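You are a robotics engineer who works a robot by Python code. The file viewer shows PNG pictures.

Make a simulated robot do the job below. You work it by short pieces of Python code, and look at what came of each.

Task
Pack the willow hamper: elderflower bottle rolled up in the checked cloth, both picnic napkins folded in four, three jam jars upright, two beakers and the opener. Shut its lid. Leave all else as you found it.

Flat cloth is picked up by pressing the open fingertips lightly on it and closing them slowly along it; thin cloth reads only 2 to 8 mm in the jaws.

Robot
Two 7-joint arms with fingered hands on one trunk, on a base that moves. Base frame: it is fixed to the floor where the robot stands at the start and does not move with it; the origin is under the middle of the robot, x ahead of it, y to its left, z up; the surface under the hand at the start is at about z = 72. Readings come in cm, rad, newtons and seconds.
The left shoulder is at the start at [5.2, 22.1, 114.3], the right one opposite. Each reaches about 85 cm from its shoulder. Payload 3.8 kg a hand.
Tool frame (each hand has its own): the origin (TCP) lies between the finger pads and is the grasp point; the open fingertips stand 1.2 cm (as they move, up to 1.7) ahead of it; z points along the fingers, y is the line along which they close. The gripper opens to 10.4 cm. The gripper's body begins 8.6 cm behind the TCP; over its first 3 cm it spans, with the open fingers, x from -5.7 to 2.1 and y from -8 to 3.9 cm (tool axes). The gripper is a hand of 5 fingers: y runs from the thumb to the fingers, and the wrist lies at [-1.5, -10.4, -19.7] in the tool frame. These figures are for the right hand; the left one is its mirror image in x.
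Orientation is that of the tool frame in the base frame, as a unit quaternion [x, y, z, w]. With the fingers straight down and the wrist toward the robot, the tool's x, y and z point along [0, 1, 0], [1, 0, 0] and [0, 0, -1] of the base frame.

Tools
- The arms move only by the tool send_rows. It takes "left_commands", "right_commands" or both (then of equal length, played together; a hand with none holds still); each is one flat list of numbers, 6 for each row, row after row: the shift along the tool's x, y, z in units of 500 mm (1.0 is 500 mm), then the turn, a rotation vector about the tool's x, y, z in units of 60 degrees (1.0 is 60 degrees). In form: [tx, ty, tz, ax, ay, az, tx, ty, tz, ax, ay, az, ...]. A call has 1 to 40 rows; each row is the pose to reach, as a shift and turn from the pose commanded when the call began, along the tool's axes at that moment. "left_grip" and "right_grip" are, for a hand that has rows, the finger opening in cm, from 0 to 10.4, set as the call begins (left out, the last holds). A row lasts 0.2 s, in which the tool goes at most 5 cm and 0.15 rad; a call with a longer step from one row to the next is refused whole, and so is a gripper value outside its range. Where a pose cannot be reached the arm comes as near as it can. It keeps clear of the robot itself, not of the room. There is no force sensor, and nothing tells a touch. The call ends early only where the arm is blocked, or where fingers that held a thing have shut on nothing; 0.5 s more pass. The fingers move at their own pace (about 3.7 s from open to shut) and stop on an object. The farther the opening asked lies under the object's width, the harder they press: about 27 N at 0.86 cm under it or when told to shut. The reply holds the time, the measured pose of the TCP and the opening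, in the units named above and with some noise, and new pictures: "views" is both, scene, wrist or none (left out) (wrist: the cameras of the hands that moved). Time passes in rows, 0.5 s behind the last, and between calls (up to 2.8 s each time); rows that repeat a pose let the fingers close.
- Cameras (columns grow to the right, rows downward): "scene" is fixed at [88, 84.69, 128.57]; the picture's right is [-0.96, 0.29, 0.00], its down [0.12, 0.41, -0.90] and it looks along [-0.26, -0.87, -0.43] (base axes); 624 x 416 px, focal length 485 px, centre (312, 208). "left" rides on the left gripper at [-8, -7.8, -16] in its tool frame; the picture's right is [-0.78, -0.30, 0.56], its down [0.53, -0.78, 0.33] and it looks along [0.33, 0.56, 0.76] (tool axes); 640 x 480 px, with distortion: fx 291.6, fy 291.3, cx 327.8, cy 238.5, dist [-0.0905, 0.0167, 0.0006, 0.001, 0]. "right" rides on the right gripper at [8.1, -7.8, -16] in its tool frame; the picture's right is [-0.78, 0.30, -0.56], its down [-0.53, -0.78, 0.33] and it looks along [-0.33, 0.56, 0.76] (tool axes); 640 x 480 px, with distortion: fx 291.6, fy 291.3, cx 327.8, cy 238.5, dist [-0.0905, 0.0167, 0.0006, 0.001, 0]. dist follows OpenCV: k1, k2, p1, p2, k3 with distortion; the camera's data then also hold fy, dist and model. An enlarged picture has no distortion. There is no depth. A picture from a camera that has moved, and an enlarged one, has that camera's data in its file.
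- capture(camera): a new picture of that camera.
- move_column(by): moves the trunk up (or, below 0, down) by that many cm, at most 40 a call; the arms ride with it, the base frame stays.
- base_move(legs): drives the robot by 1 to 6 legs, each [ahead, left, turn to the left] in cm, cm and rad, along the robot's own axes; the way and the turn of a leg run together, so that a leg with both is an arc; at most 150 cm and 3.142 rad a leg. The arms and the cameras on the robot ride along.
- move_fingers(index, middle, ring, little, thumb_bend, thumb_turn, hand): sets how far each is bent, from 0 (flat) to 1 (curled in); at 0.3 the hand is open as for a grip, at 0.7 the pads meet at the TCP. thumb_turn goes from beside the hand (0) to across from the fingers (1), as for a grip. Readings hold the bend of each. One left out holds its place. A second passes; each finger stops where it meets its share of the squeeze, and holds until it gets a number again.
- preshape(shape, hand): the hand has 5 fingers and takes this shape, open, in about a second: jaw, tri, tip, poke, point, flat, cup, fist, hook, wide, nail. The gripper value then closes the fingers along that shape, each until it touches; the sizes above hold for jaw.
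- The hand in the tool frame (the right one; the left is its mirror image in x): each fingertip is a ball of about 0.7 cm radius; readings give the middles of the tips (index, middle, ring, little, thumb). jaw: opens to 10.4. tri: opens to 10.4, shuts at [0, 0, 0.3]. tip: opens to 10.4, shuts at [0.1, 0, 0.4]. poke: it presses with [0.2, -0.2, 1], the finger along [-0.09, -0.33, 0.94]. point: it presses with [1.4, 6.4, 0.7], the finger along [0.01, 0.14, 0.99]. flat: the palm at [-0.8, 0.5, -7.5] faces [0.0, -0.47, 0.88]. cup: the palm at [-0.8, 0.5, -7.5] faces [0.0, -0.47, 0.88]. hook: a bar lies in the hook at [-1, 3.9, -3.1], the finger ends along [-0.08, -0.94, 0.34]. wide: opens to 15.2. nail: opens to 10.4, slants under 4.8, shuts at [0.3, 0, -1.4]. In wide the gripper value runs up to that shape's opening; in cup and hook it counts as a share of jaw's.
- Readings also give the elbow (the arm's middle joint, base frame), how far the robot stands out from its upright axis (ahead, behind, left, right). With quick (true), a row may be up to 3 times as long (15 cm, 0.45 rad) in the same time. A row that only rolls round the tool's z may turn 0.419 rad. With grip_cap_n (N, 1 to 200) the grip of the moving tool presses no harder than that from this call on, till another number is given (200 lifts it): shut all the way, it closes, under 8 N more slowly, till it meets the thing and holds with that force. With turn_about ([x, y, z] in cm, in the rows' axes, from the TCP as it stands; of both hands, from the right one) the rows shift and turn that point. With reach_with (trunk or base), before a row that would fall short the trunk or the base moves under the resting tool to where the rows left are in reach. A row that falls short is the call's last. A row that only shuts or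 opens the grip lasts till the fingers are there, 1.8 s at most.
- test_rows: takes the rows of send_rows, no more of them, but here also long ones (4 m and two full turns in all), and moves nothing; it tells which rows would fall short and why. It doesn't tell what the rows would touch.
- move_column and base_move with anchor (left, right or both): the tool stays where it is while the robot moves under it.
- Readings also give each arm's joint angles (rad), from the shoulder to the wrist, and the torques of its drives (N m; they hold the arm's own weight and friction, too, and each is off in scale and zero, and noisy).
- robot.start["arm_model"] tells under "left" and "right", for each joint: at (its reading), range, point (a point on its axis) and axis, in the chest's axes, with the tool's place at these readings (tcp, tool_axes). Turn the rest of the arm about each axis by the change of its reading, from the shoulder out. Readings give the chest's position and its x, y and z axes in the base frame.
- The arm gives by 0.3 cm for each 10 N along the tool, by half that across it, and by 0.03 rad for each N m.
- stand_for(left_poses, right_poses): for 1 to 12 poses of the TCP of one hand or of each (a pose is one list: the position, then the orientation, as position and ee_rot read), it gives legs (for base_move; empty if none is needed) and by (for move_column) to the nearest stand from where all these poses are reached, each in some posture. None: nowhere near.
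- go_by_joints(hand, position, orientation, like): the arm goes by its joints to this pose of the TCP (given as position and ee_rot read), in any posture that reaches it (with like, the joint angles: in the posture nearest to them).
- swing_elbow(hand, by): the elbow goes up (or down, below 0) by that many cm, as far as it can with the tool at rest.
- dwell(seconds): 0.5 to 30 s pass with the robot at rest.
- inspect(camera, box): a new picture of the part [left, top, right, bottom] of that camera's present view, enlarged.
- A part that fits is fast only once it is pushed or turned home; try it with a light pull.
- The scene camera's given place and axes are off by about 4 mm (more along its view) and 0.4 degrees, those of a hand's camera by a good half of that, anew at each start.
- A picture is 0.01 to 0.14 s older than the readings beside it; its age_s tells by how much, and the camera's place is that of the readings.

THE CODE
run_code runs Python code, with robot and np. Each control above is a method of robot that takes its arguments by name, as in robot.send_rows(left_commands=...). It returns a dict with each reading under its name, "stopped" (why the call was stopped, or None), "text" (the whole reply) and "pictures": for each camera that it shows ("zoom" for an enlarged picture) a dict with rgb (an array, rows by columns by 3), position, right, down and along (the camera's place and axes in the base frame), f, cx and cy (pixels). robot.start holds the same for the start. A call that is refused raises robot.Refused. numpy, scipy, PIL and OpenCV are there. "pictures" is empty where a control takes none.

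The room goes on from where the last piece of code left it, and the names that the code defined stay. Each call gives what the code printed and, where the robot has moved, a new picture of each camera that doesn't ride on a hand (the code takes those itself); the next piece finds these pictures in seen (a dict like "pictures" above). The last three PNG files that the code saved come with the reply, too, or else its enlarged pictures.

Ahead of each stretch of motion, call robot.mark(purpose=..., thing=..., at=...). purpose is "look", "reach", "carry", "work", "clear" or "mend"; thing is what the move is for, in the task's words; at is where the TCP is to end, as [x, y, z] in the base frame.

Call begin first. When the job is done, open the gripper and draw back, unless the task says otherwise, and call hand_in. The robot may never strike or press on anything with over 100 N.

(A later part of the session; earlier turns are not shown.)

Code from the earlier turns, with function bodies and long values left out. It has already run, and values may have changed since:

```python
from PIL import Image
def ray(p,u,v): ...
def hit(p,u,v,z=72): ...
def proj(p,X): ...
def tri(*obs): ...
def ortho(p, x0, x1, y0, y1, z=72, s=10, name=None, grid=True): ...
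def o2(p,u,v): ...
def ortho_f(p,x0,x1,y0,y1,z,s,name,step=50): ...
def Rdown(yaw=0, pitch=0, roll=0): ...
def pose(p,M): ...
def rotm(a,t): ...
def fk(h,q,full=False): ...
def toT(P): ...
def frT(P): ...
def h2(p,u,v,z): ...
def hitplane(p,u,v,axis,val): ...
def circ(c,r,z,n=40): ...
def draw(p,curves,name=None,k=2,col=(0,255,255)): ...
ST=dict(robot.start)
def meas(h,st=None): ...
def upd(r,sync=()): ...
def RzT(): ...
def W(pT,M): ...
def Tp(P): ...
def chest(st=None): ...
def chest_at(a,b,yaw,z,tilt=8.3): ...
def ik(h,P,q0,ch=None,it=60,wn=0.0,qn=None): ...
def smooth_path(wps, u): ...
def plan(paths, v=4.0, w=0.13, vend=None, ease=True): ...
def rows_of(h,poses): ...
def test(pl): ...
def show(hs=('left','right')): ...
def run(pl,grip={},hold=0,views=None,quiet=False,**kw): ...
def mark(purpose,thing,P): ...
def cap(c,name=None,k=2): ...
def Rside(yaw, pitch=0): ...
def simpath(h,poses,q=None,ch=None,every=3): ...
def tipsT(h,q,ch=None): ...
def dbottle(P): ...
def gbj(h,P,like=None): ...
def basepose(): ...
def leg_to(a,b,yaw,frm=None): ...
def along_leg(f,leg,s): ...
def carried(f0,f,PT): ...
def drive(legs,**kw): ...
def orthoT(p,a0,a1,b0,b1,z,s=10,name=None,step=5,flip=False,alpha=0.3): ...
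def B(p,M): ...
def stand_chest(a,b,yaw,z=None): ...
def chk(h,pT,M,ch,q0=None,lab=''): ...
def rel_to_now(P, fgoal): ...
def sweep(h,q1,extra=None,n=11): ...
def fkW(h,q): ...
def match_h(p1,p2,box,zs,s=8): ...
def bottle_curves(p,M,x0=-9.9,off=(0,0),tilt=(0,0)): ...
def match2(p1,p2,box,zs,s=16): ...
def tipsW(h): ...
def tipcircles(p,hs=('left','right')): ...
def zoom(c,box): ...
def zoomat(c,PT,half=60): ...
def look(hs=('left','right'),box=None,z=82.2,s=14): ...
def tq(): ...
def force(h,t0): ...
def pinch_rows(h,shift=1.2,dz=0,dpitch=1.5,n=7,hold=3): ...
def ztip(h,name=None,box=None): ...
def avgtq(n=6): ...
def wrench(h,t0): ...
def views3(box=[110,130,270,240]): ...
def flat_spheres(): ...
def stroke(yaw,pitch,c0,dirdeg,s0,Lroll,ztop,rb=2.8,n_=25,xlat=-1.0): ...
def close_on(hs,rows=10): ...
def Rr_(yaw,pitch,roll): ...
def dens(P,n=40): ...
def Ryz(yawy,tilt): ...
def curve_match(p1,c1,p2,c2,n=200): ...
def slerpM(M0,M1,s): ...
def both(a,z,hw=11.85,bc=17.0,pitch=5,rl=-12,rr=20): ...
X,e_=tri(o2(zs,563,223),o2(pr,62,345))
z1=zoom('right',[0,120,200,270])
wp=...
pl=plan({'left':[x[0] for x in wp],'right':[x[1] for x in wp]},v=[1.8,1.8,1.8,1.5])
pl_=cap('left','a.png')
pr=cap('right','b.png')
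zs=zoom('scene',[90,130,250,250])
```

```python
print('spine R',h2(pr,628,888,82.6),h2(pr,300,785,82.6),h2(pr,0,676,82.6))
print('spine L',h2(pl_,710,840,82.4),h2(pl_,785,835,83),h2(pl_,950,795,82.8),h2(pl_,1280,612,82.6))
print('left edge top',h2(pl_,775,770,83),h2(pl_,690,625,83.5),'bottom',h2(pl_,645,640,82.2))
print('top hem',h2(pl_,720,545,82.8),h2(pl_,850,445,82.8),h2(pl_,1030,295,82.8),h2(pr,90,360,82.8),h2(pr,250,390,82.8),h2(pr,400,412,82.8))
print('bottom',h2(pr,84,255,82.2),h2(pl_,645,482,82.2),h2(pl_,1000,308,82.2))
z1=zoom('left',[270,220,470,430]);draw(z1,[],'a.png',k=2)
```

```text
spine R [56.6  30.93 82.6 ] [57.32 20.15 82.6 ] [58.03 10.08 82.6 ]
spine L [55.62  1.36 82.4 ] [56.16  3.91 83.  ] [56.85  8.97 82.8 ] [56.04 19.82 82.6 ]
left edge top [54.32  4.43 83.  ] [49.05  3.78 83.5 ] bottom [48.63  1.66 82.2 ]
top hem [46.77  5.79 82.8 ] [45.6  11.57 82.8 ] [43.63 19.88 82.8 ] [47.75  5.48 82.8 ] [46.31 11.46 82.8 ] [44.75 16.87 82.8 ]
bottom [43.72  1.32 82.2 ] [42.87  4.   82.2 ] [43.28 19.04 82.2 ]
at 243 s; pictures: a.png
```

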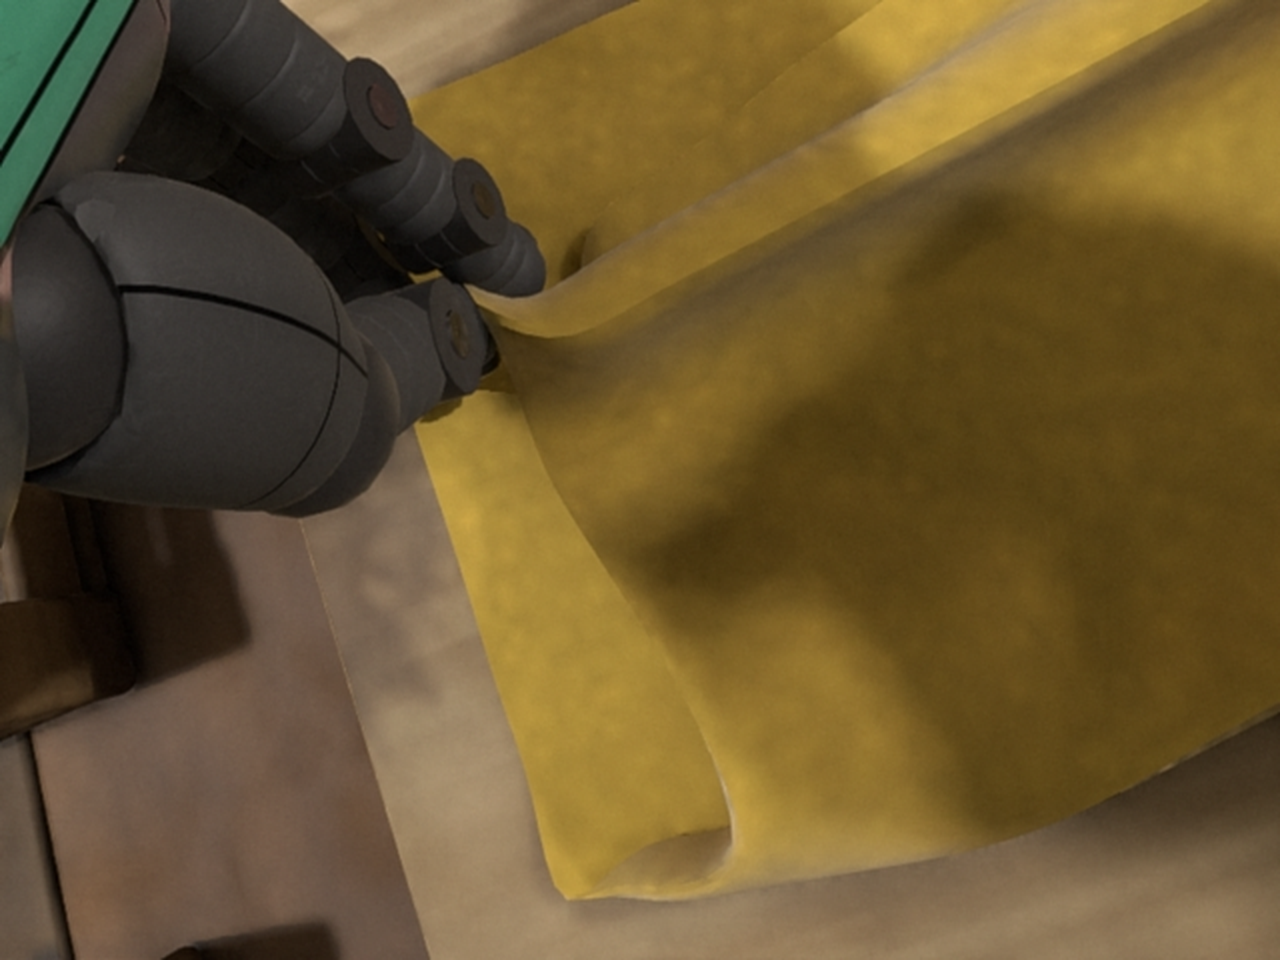

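```python
pL=[W([47.3,3.4,85.3],Rdown(180,-10,-12)),W([46.0,2.4,87.5],Rdown(180,-6,-12)),W([46,2.0,92],Rdown(180,0,-10)),W([52,2,99],Rdown(178,8,-5)),W([60,2,103],Rdown(176,15,0))]
pR=[W([47.4,27.8,85.3],Rdown(180,-10,20)),W([46.3,27.9,87.5],Rdown(180,-6,18)),W([46,28,92],Rdown(192,0,12)),W([48.5,28,93],Rdown(235,0,4)),W([50.3,27.8,90],Rdown(270,0,0))]
pl=plan({'left':pL,'right':pR},v=[0.25,1.2,3,4,4],w=0.14)
simpath('right',pl['right'],every=4)
mark('clear','yellow napkin',pR[2][0])
# first part: release; second part: open wider on the way
k=[i for i,P in enumerate(pl['right']) if toT(P[0])[2]>91][0]
print(len(pl['right']),k)
```

```text
0 [ 1.45  0.69 -1.52  1.65  0.98 -1.04  1.45] 0.0 0.00 elb [ 70.    64.92 108.33] wr [ 54.85  35.91 104.57]
4 [ 1.47  0.69 -1.51  1.64  0.98 -1.04  1.43] 0.0 0.00 elb [ 69.88  64.81 108.66] wr [ 54.48  35.89 105.29]
8 [ 1.59  0.71 -1.51  1.7   0.99 -1.07  1.18] 0.0 0.00 elb [ 69.57  65.23 111.71] wr [ 55.02  35.69 111.04]
12 [ 1.62  0.74 -1.51  1.66  1.31 -0.94  0.47] 0.0 0.00 elb [ 69.88  66.09 112.41] wr [ 53.11  37.74 112.32]
16 [ 1.57  0.71 -1.45  1.55  1.66 -0.97 -0.29] 0.0 0.00 elb [ 69.65  65.34 111.36] wr [ 50.5   38.54 111.77]
19 [ 1.51  0.66 -1.42  1.45  1.8  -1.05 -0.69] 0.0 0.00 elb [ 69.33  64.   109.91] wr [ 48.8   38.25 109.72]
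20 8
at 243 s; pictures: none, as the robot has not moved
```

```python
pl={h:[pl[h][0]]*2+pl[h] for h in pl}
run(pl,grip={'left':4.5,'right':7.0})
pl_=cap('left','a.png');pr=cap('right','b.png')
zs=zoom('scene',[90,130,250,250]);draw(zs,[],'c.png',k=2)
```

```text
left T [ 60.09   1.91 102.99] err [ 0.09 -0.09 -0.01] 0.005 grip 4.49 bend [0.52, 0.53, 0.52, 0.53, 0.53, 1.0] q [ 1.7   1.35 -1.39  2.23  1.1  -0.97  0.74] elb [102.38 -18.55 114.91]
right T [50.27 27.77 89.98] err [-0.03 -0.03 -0.02] 0.005 grip 6.96 bend [0.43, 0.43, 0.43, 0.45, 0.43, 0.99] q [ 1.5   0.66 -1.41  1.45  1.8  -1.06 -0.69] elb [ 69.3   64.   109.71]
at 249 s; pictures: scene, a.png, b.png, c.png
```

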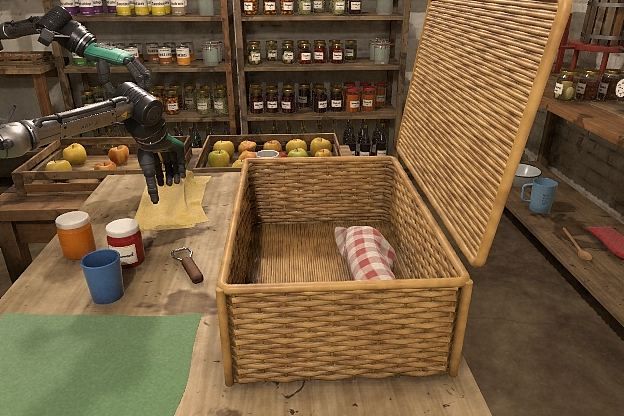

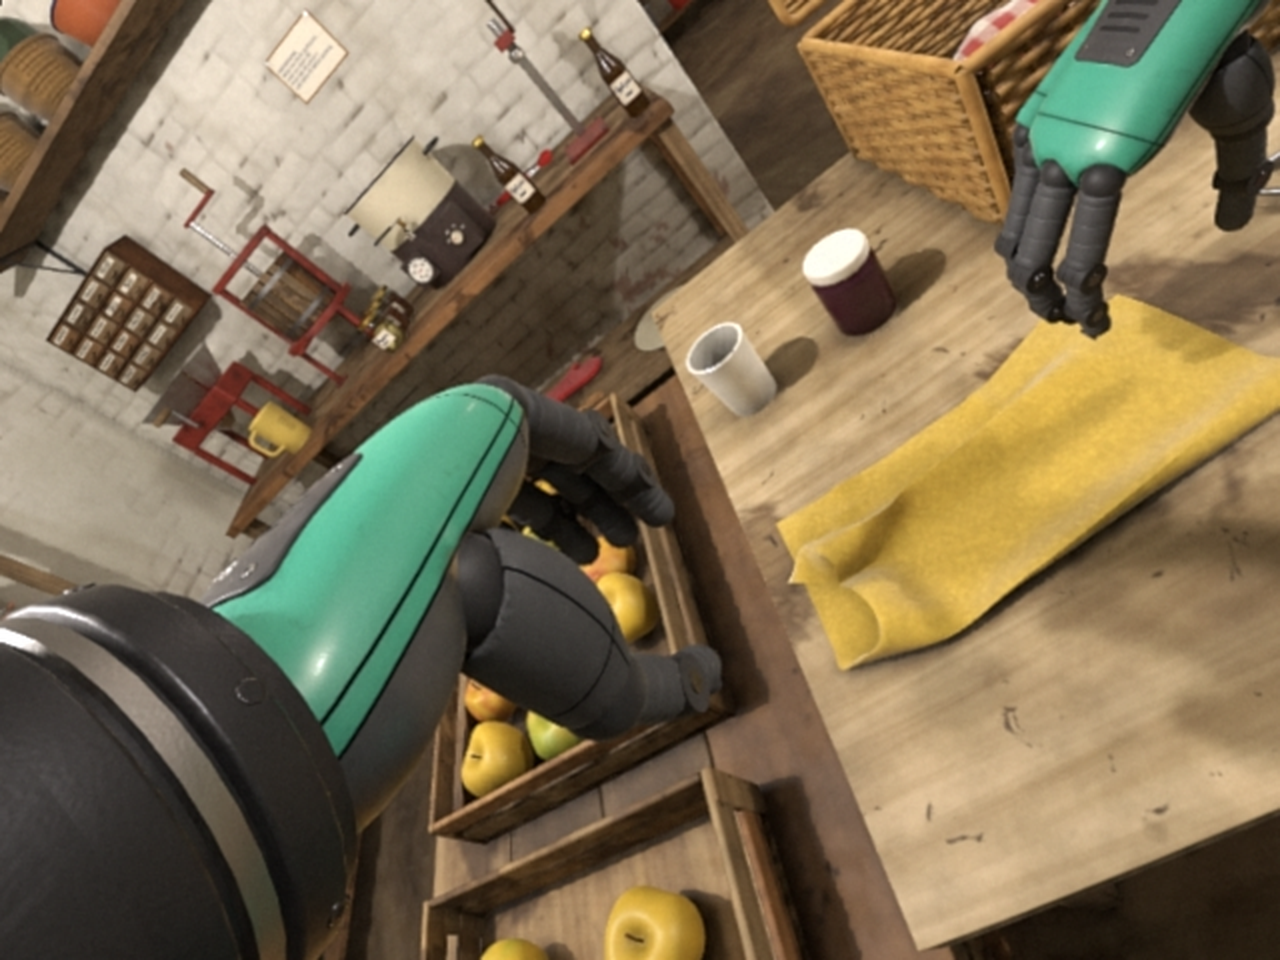

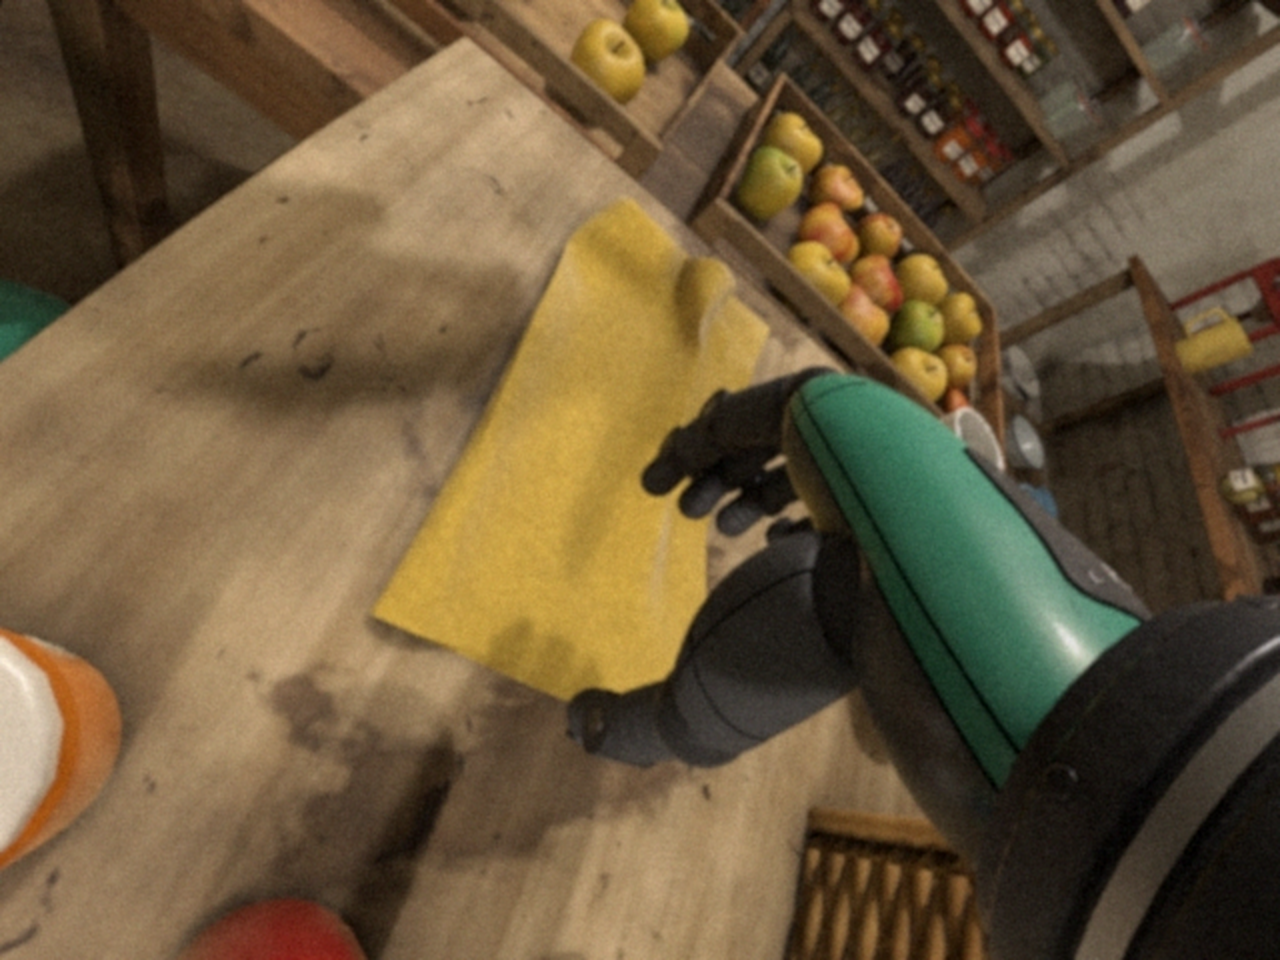

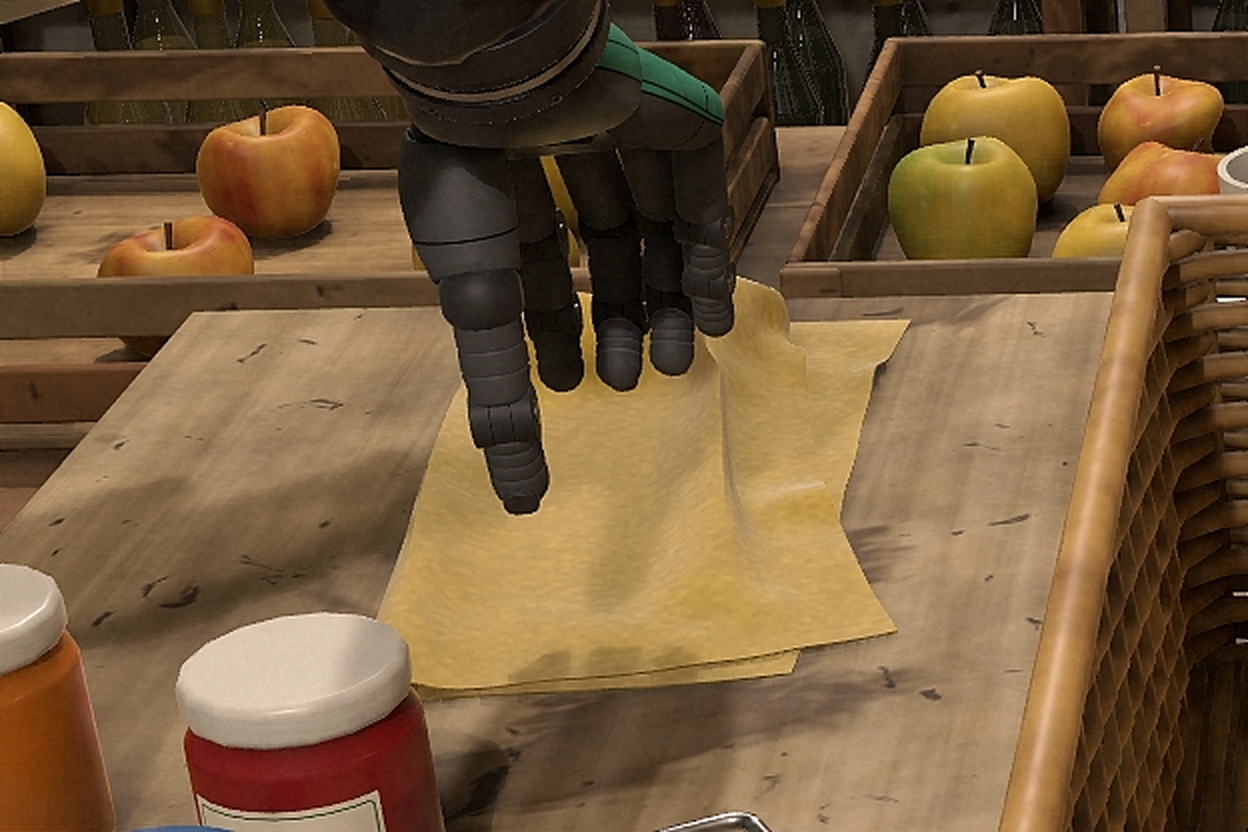

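```python
a=orthoT(pl_,36,64,-4,36,82.5,s=18,flip=True,alpha=0.15);b=orthoT(pr,36,64,-4,36,82.5,s=18,flip=True,alpha=0.15)
Image.fromarray(np.vstack([a,b])).save('a.png')
z1=zoom('left',[370,220,500,350]);draw(z1,[],'b.png',k=2)
z2=zoom('right',[270,85,400,200]);draw(z2,[],'c.png',k=2)
```

```text
at 249 s; pictures: a.png, b.png, c.png
```

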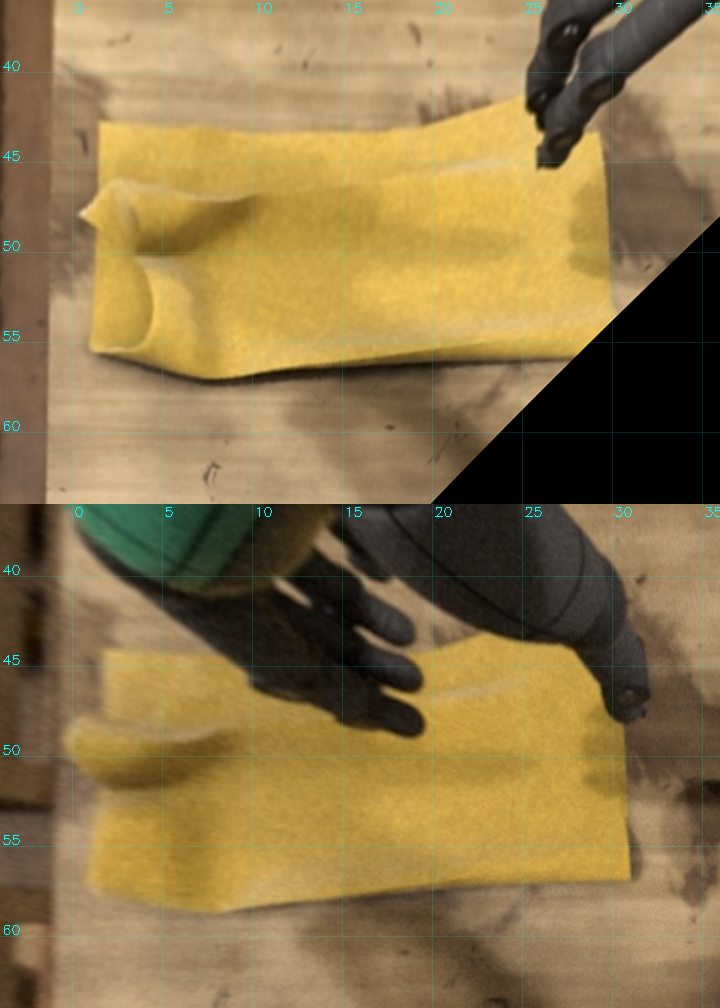

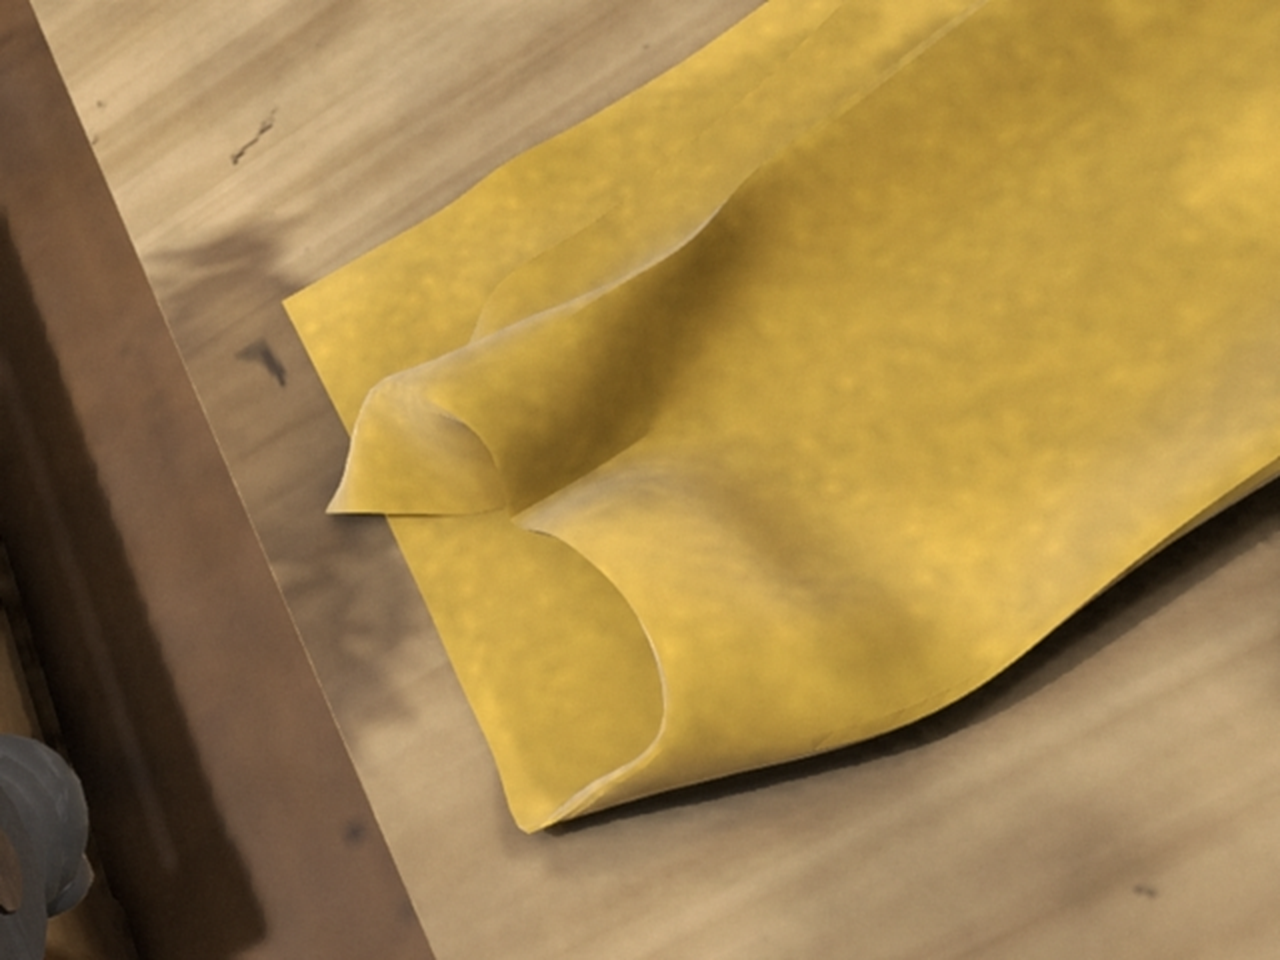

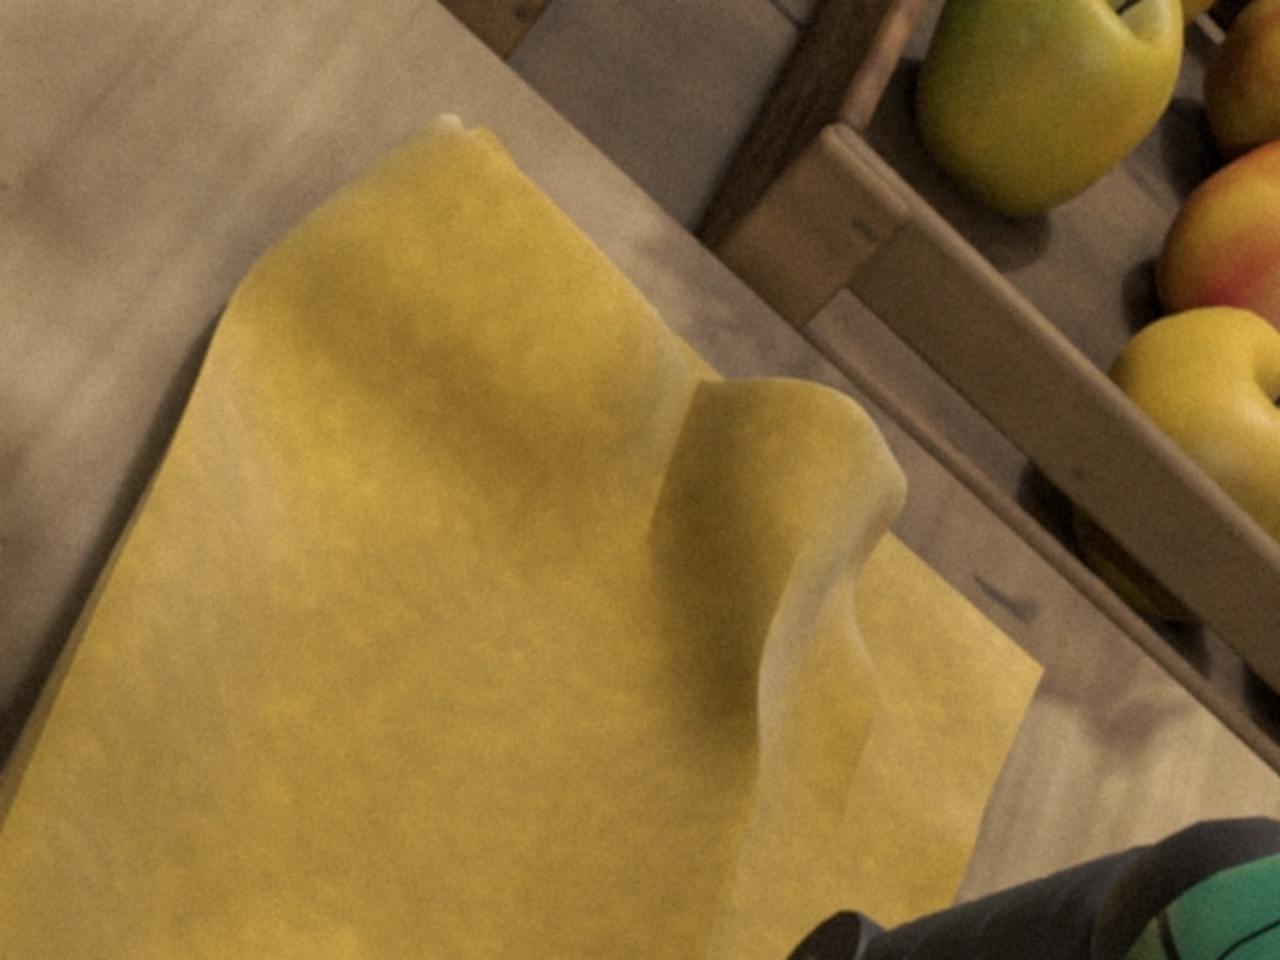

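```python
print(ST['right_fingertips'])
Mp=Rdown(270,0,0)
mark('reach','yellow napkin',frT([52.3,16.0,82.9]))
pl=plan({'right':[W([52.0,19,88],Mp),W([52.3,16.0,84.6],Mp)]},v=[3.5,2])
run(pl);t0=tq()
run({'right':[W([52.3,16.0,z],Mp) for z in(83.9,83.3,82.9,82.9)]})
print(force('right',t0),ST['right_fingertips'],toT(tipsW('right')))
look(['right'])
```

```text
[[0.58, 4.16, 0.4], [-1.14, 4.2, 0.35], [-2.73, 4.32, -0.01], [-4.14, 4.14, -1.25], [-0.02, -4.27, 0.37]]
right T [52.31 16.   84.57] err [ 0.01  0.   -0.03] 0.001 grip 6.96 bend [0.43, 0.43, 0.43, 0.45, 0.43, 0.99] q [ 1.47  0.32 -1.49  1.23  1.69 -0.93 -0.59] elb [ 67.9   54.46 107.58]
right T [52.29 15.91 83.35] err [-0.01 -0.09  0.45] 0.010 grip 6.93 bend [0.43, 0.44, 0.43, 0.45, 0.43, 0.99] q [ 1.44  0.31 -1.49  1.21  1.68 -0.9  -0.61] elb [ 68.15  54.31 106.89]
[-1.47 -0.7   6.68] [[0.58, 4.16, 0.4], [-1.15, 4.18, 0.28], [-2.73, 4.32, -0.01], [-4.14, 4.14, -1.25], [-0.02, -4.27, 0.37]] [[52.87 11.74 82.98]
 [51.14 11.72 83.11]
 [49.56 11.59 83.41]
 [48.16 11.78 84.66]
 [52.27 20.17 82.94]]
at 251 s; pictures: scene, a.png
```

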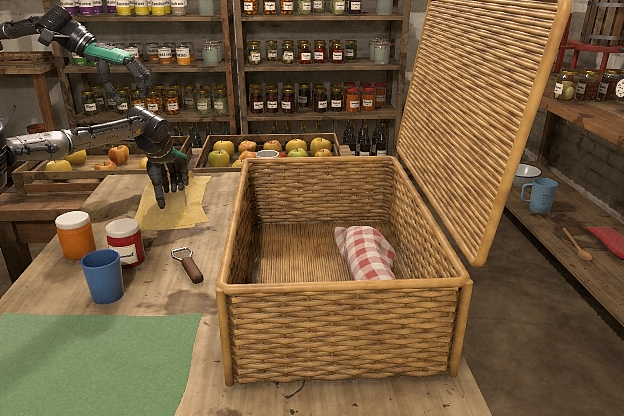

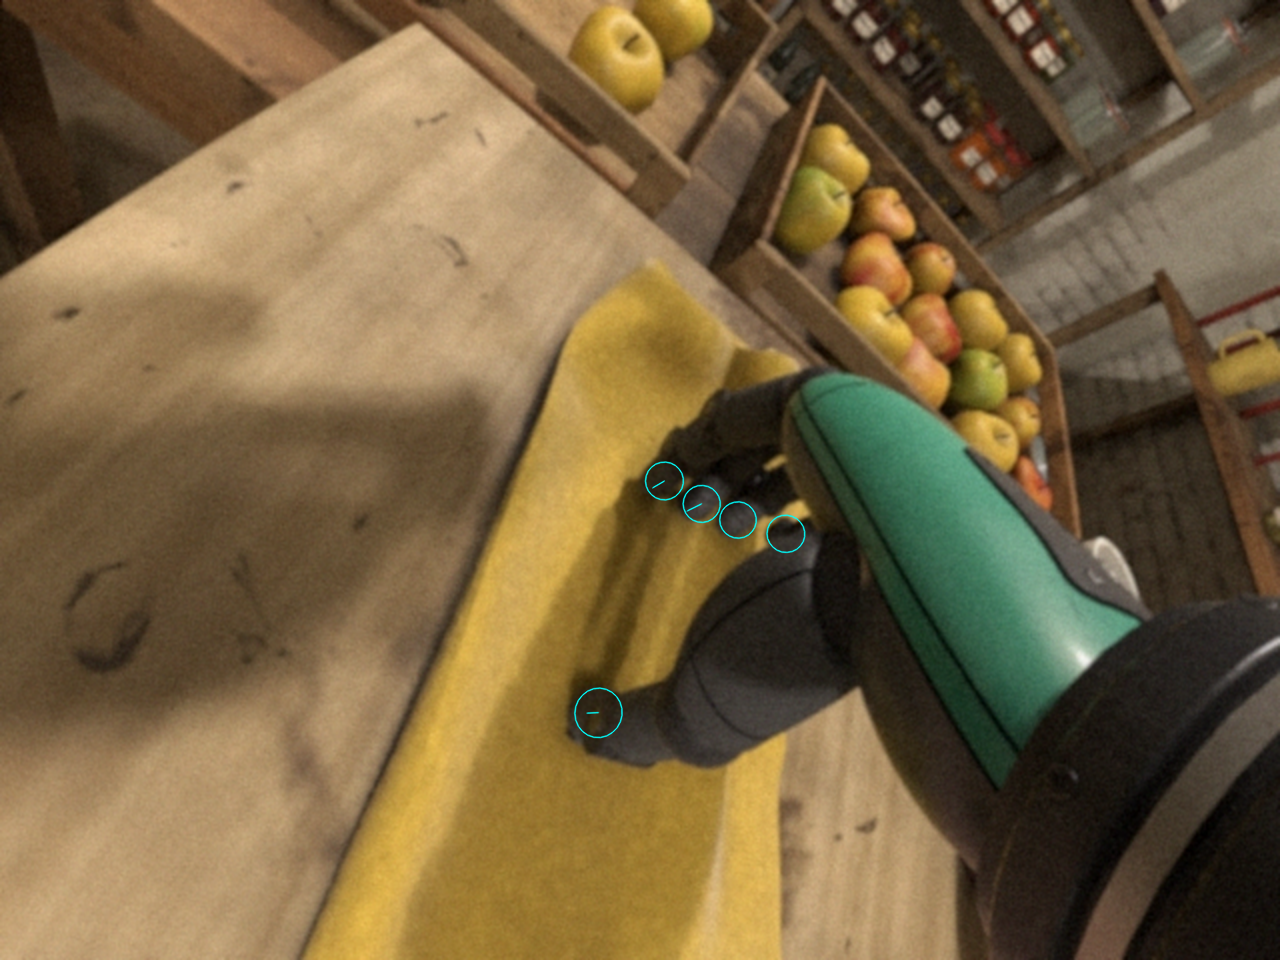

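```python
close_on(['right'],rows=11)
pl_=cap('left','a.png');pr=cap('right','b.png')
zs=zoom('scene',[90,130,250,250]);draw(zs,[],'c.png',k=2)
```

```text
right gap 1.53 1.41 [[0.73, 0.46, 0.51], [-1.01, 0.34, 0.51], [-2.66, -0.01, 0.18], [-4.17, 0.23, -1.23], [0.05, -1.07, 0.39]]
right T [52.17 15.91 83.51] err [-0.13 -0.09  0.61] 0.011 grip 0.0 bend [0.68, 0.71, 0.72, 0.72, 0.7, 1.0] q [ 1.45  0.31 -1.49  1.21  1.68 -0.91 -0.61] elb [ 68.03  54.19 107.01]
at 257 s; pictures: scene, a.png, b.png, c.png
```

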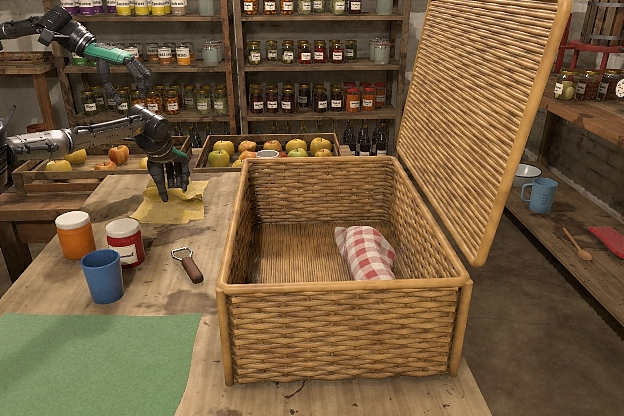

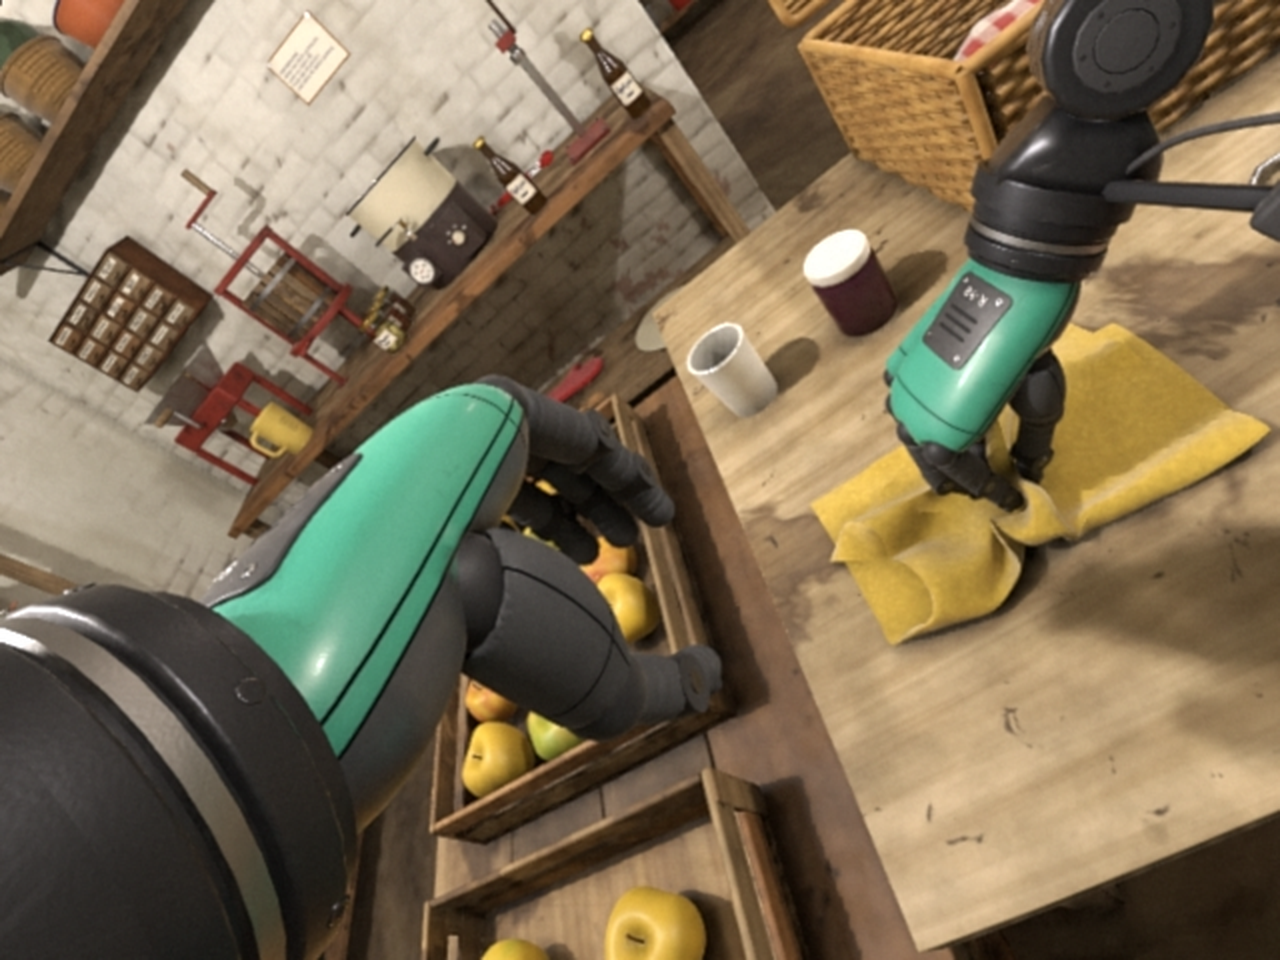

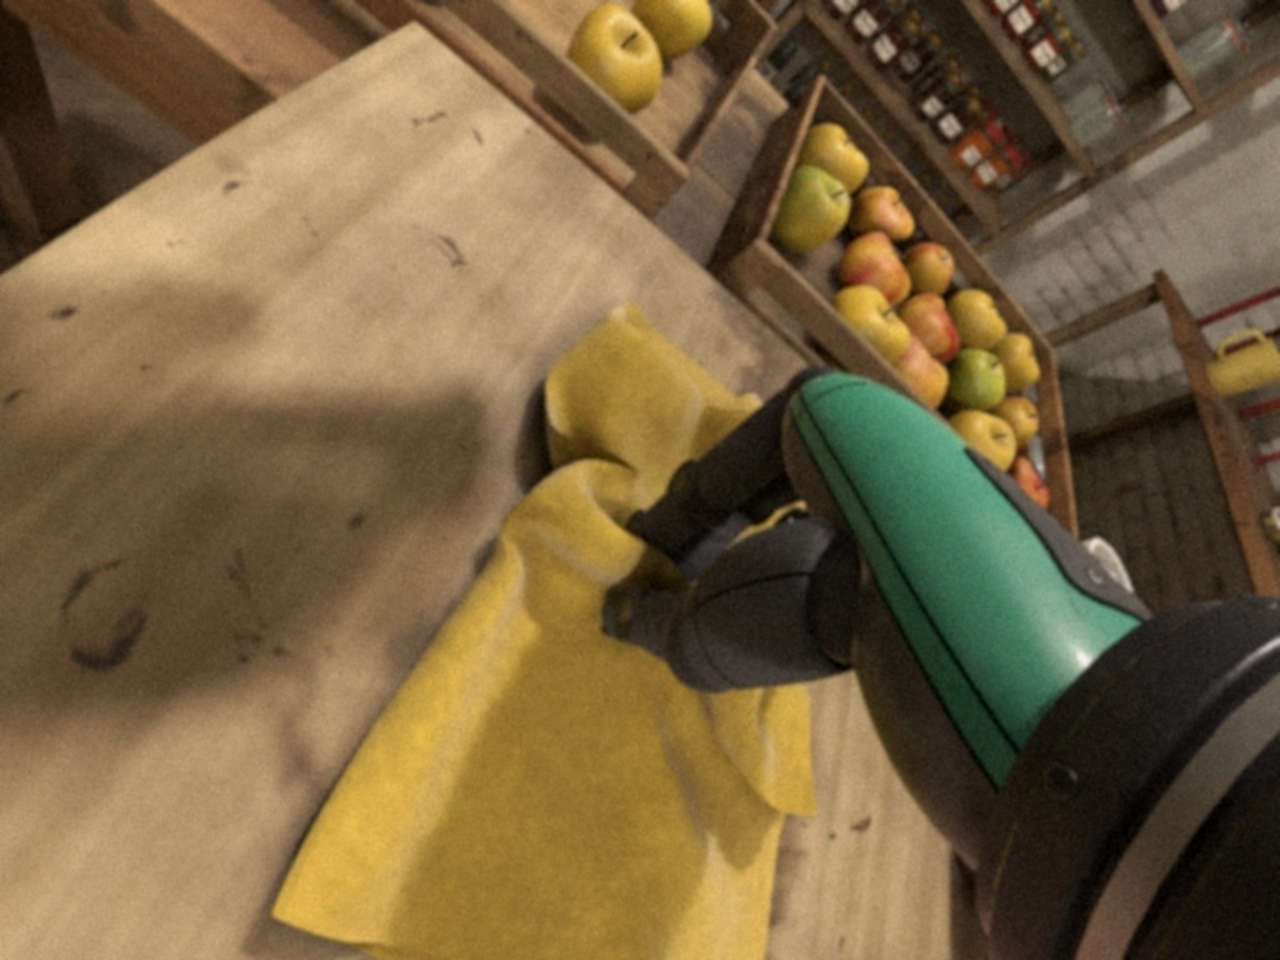

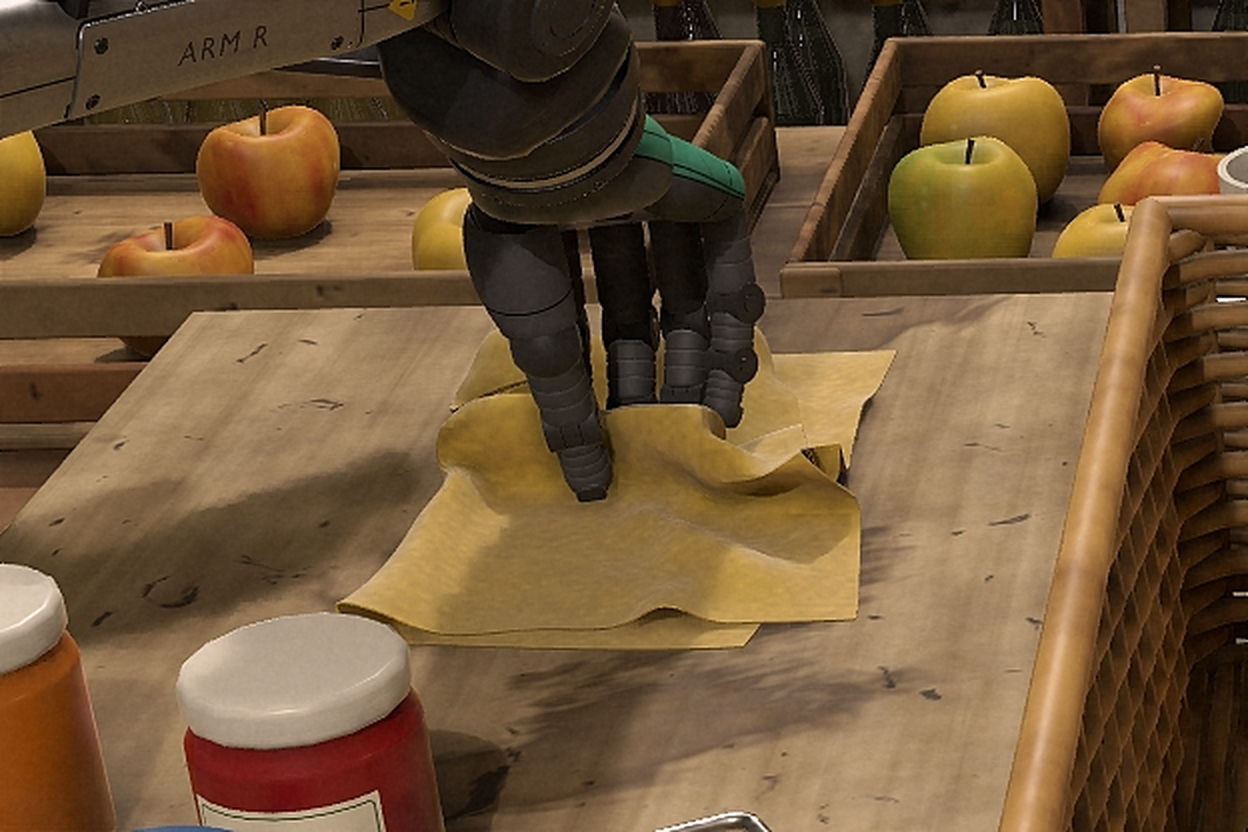

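```python
mark('work','yellow napkin',frT([52.3,16.0,102]))
pl=plan({'right':[W([52.3,16.0,88],Mp),W([52.3,16.0,102],Mp)]},v=[1.5,2.5])
run(pl)
t=np.array(ST['right_fingertips']);print((t[0,1]-t[4,1]).round(2))
pl_=cap('left','a.png');pr=cap('right','b.png')
zs=zoom('scene',[70,70,270,230]);draw(zs,[],'c.png',k=2)
```

```text
right T [ 52.25  15.98 102.04] err [-0.05 -0.02  0.04] 0.004 grip 0.0 bend [0.68, 0.7, 0.71, 0.72, 0.7, 1.0] q [ 1.72  0.32 -1.37  1.25  1.8  -1.19 -0.47] elb [ 67.18  54.28 115.51]
1.53
at 260 s; pictures: scene, a.png, b.png, c.png
```

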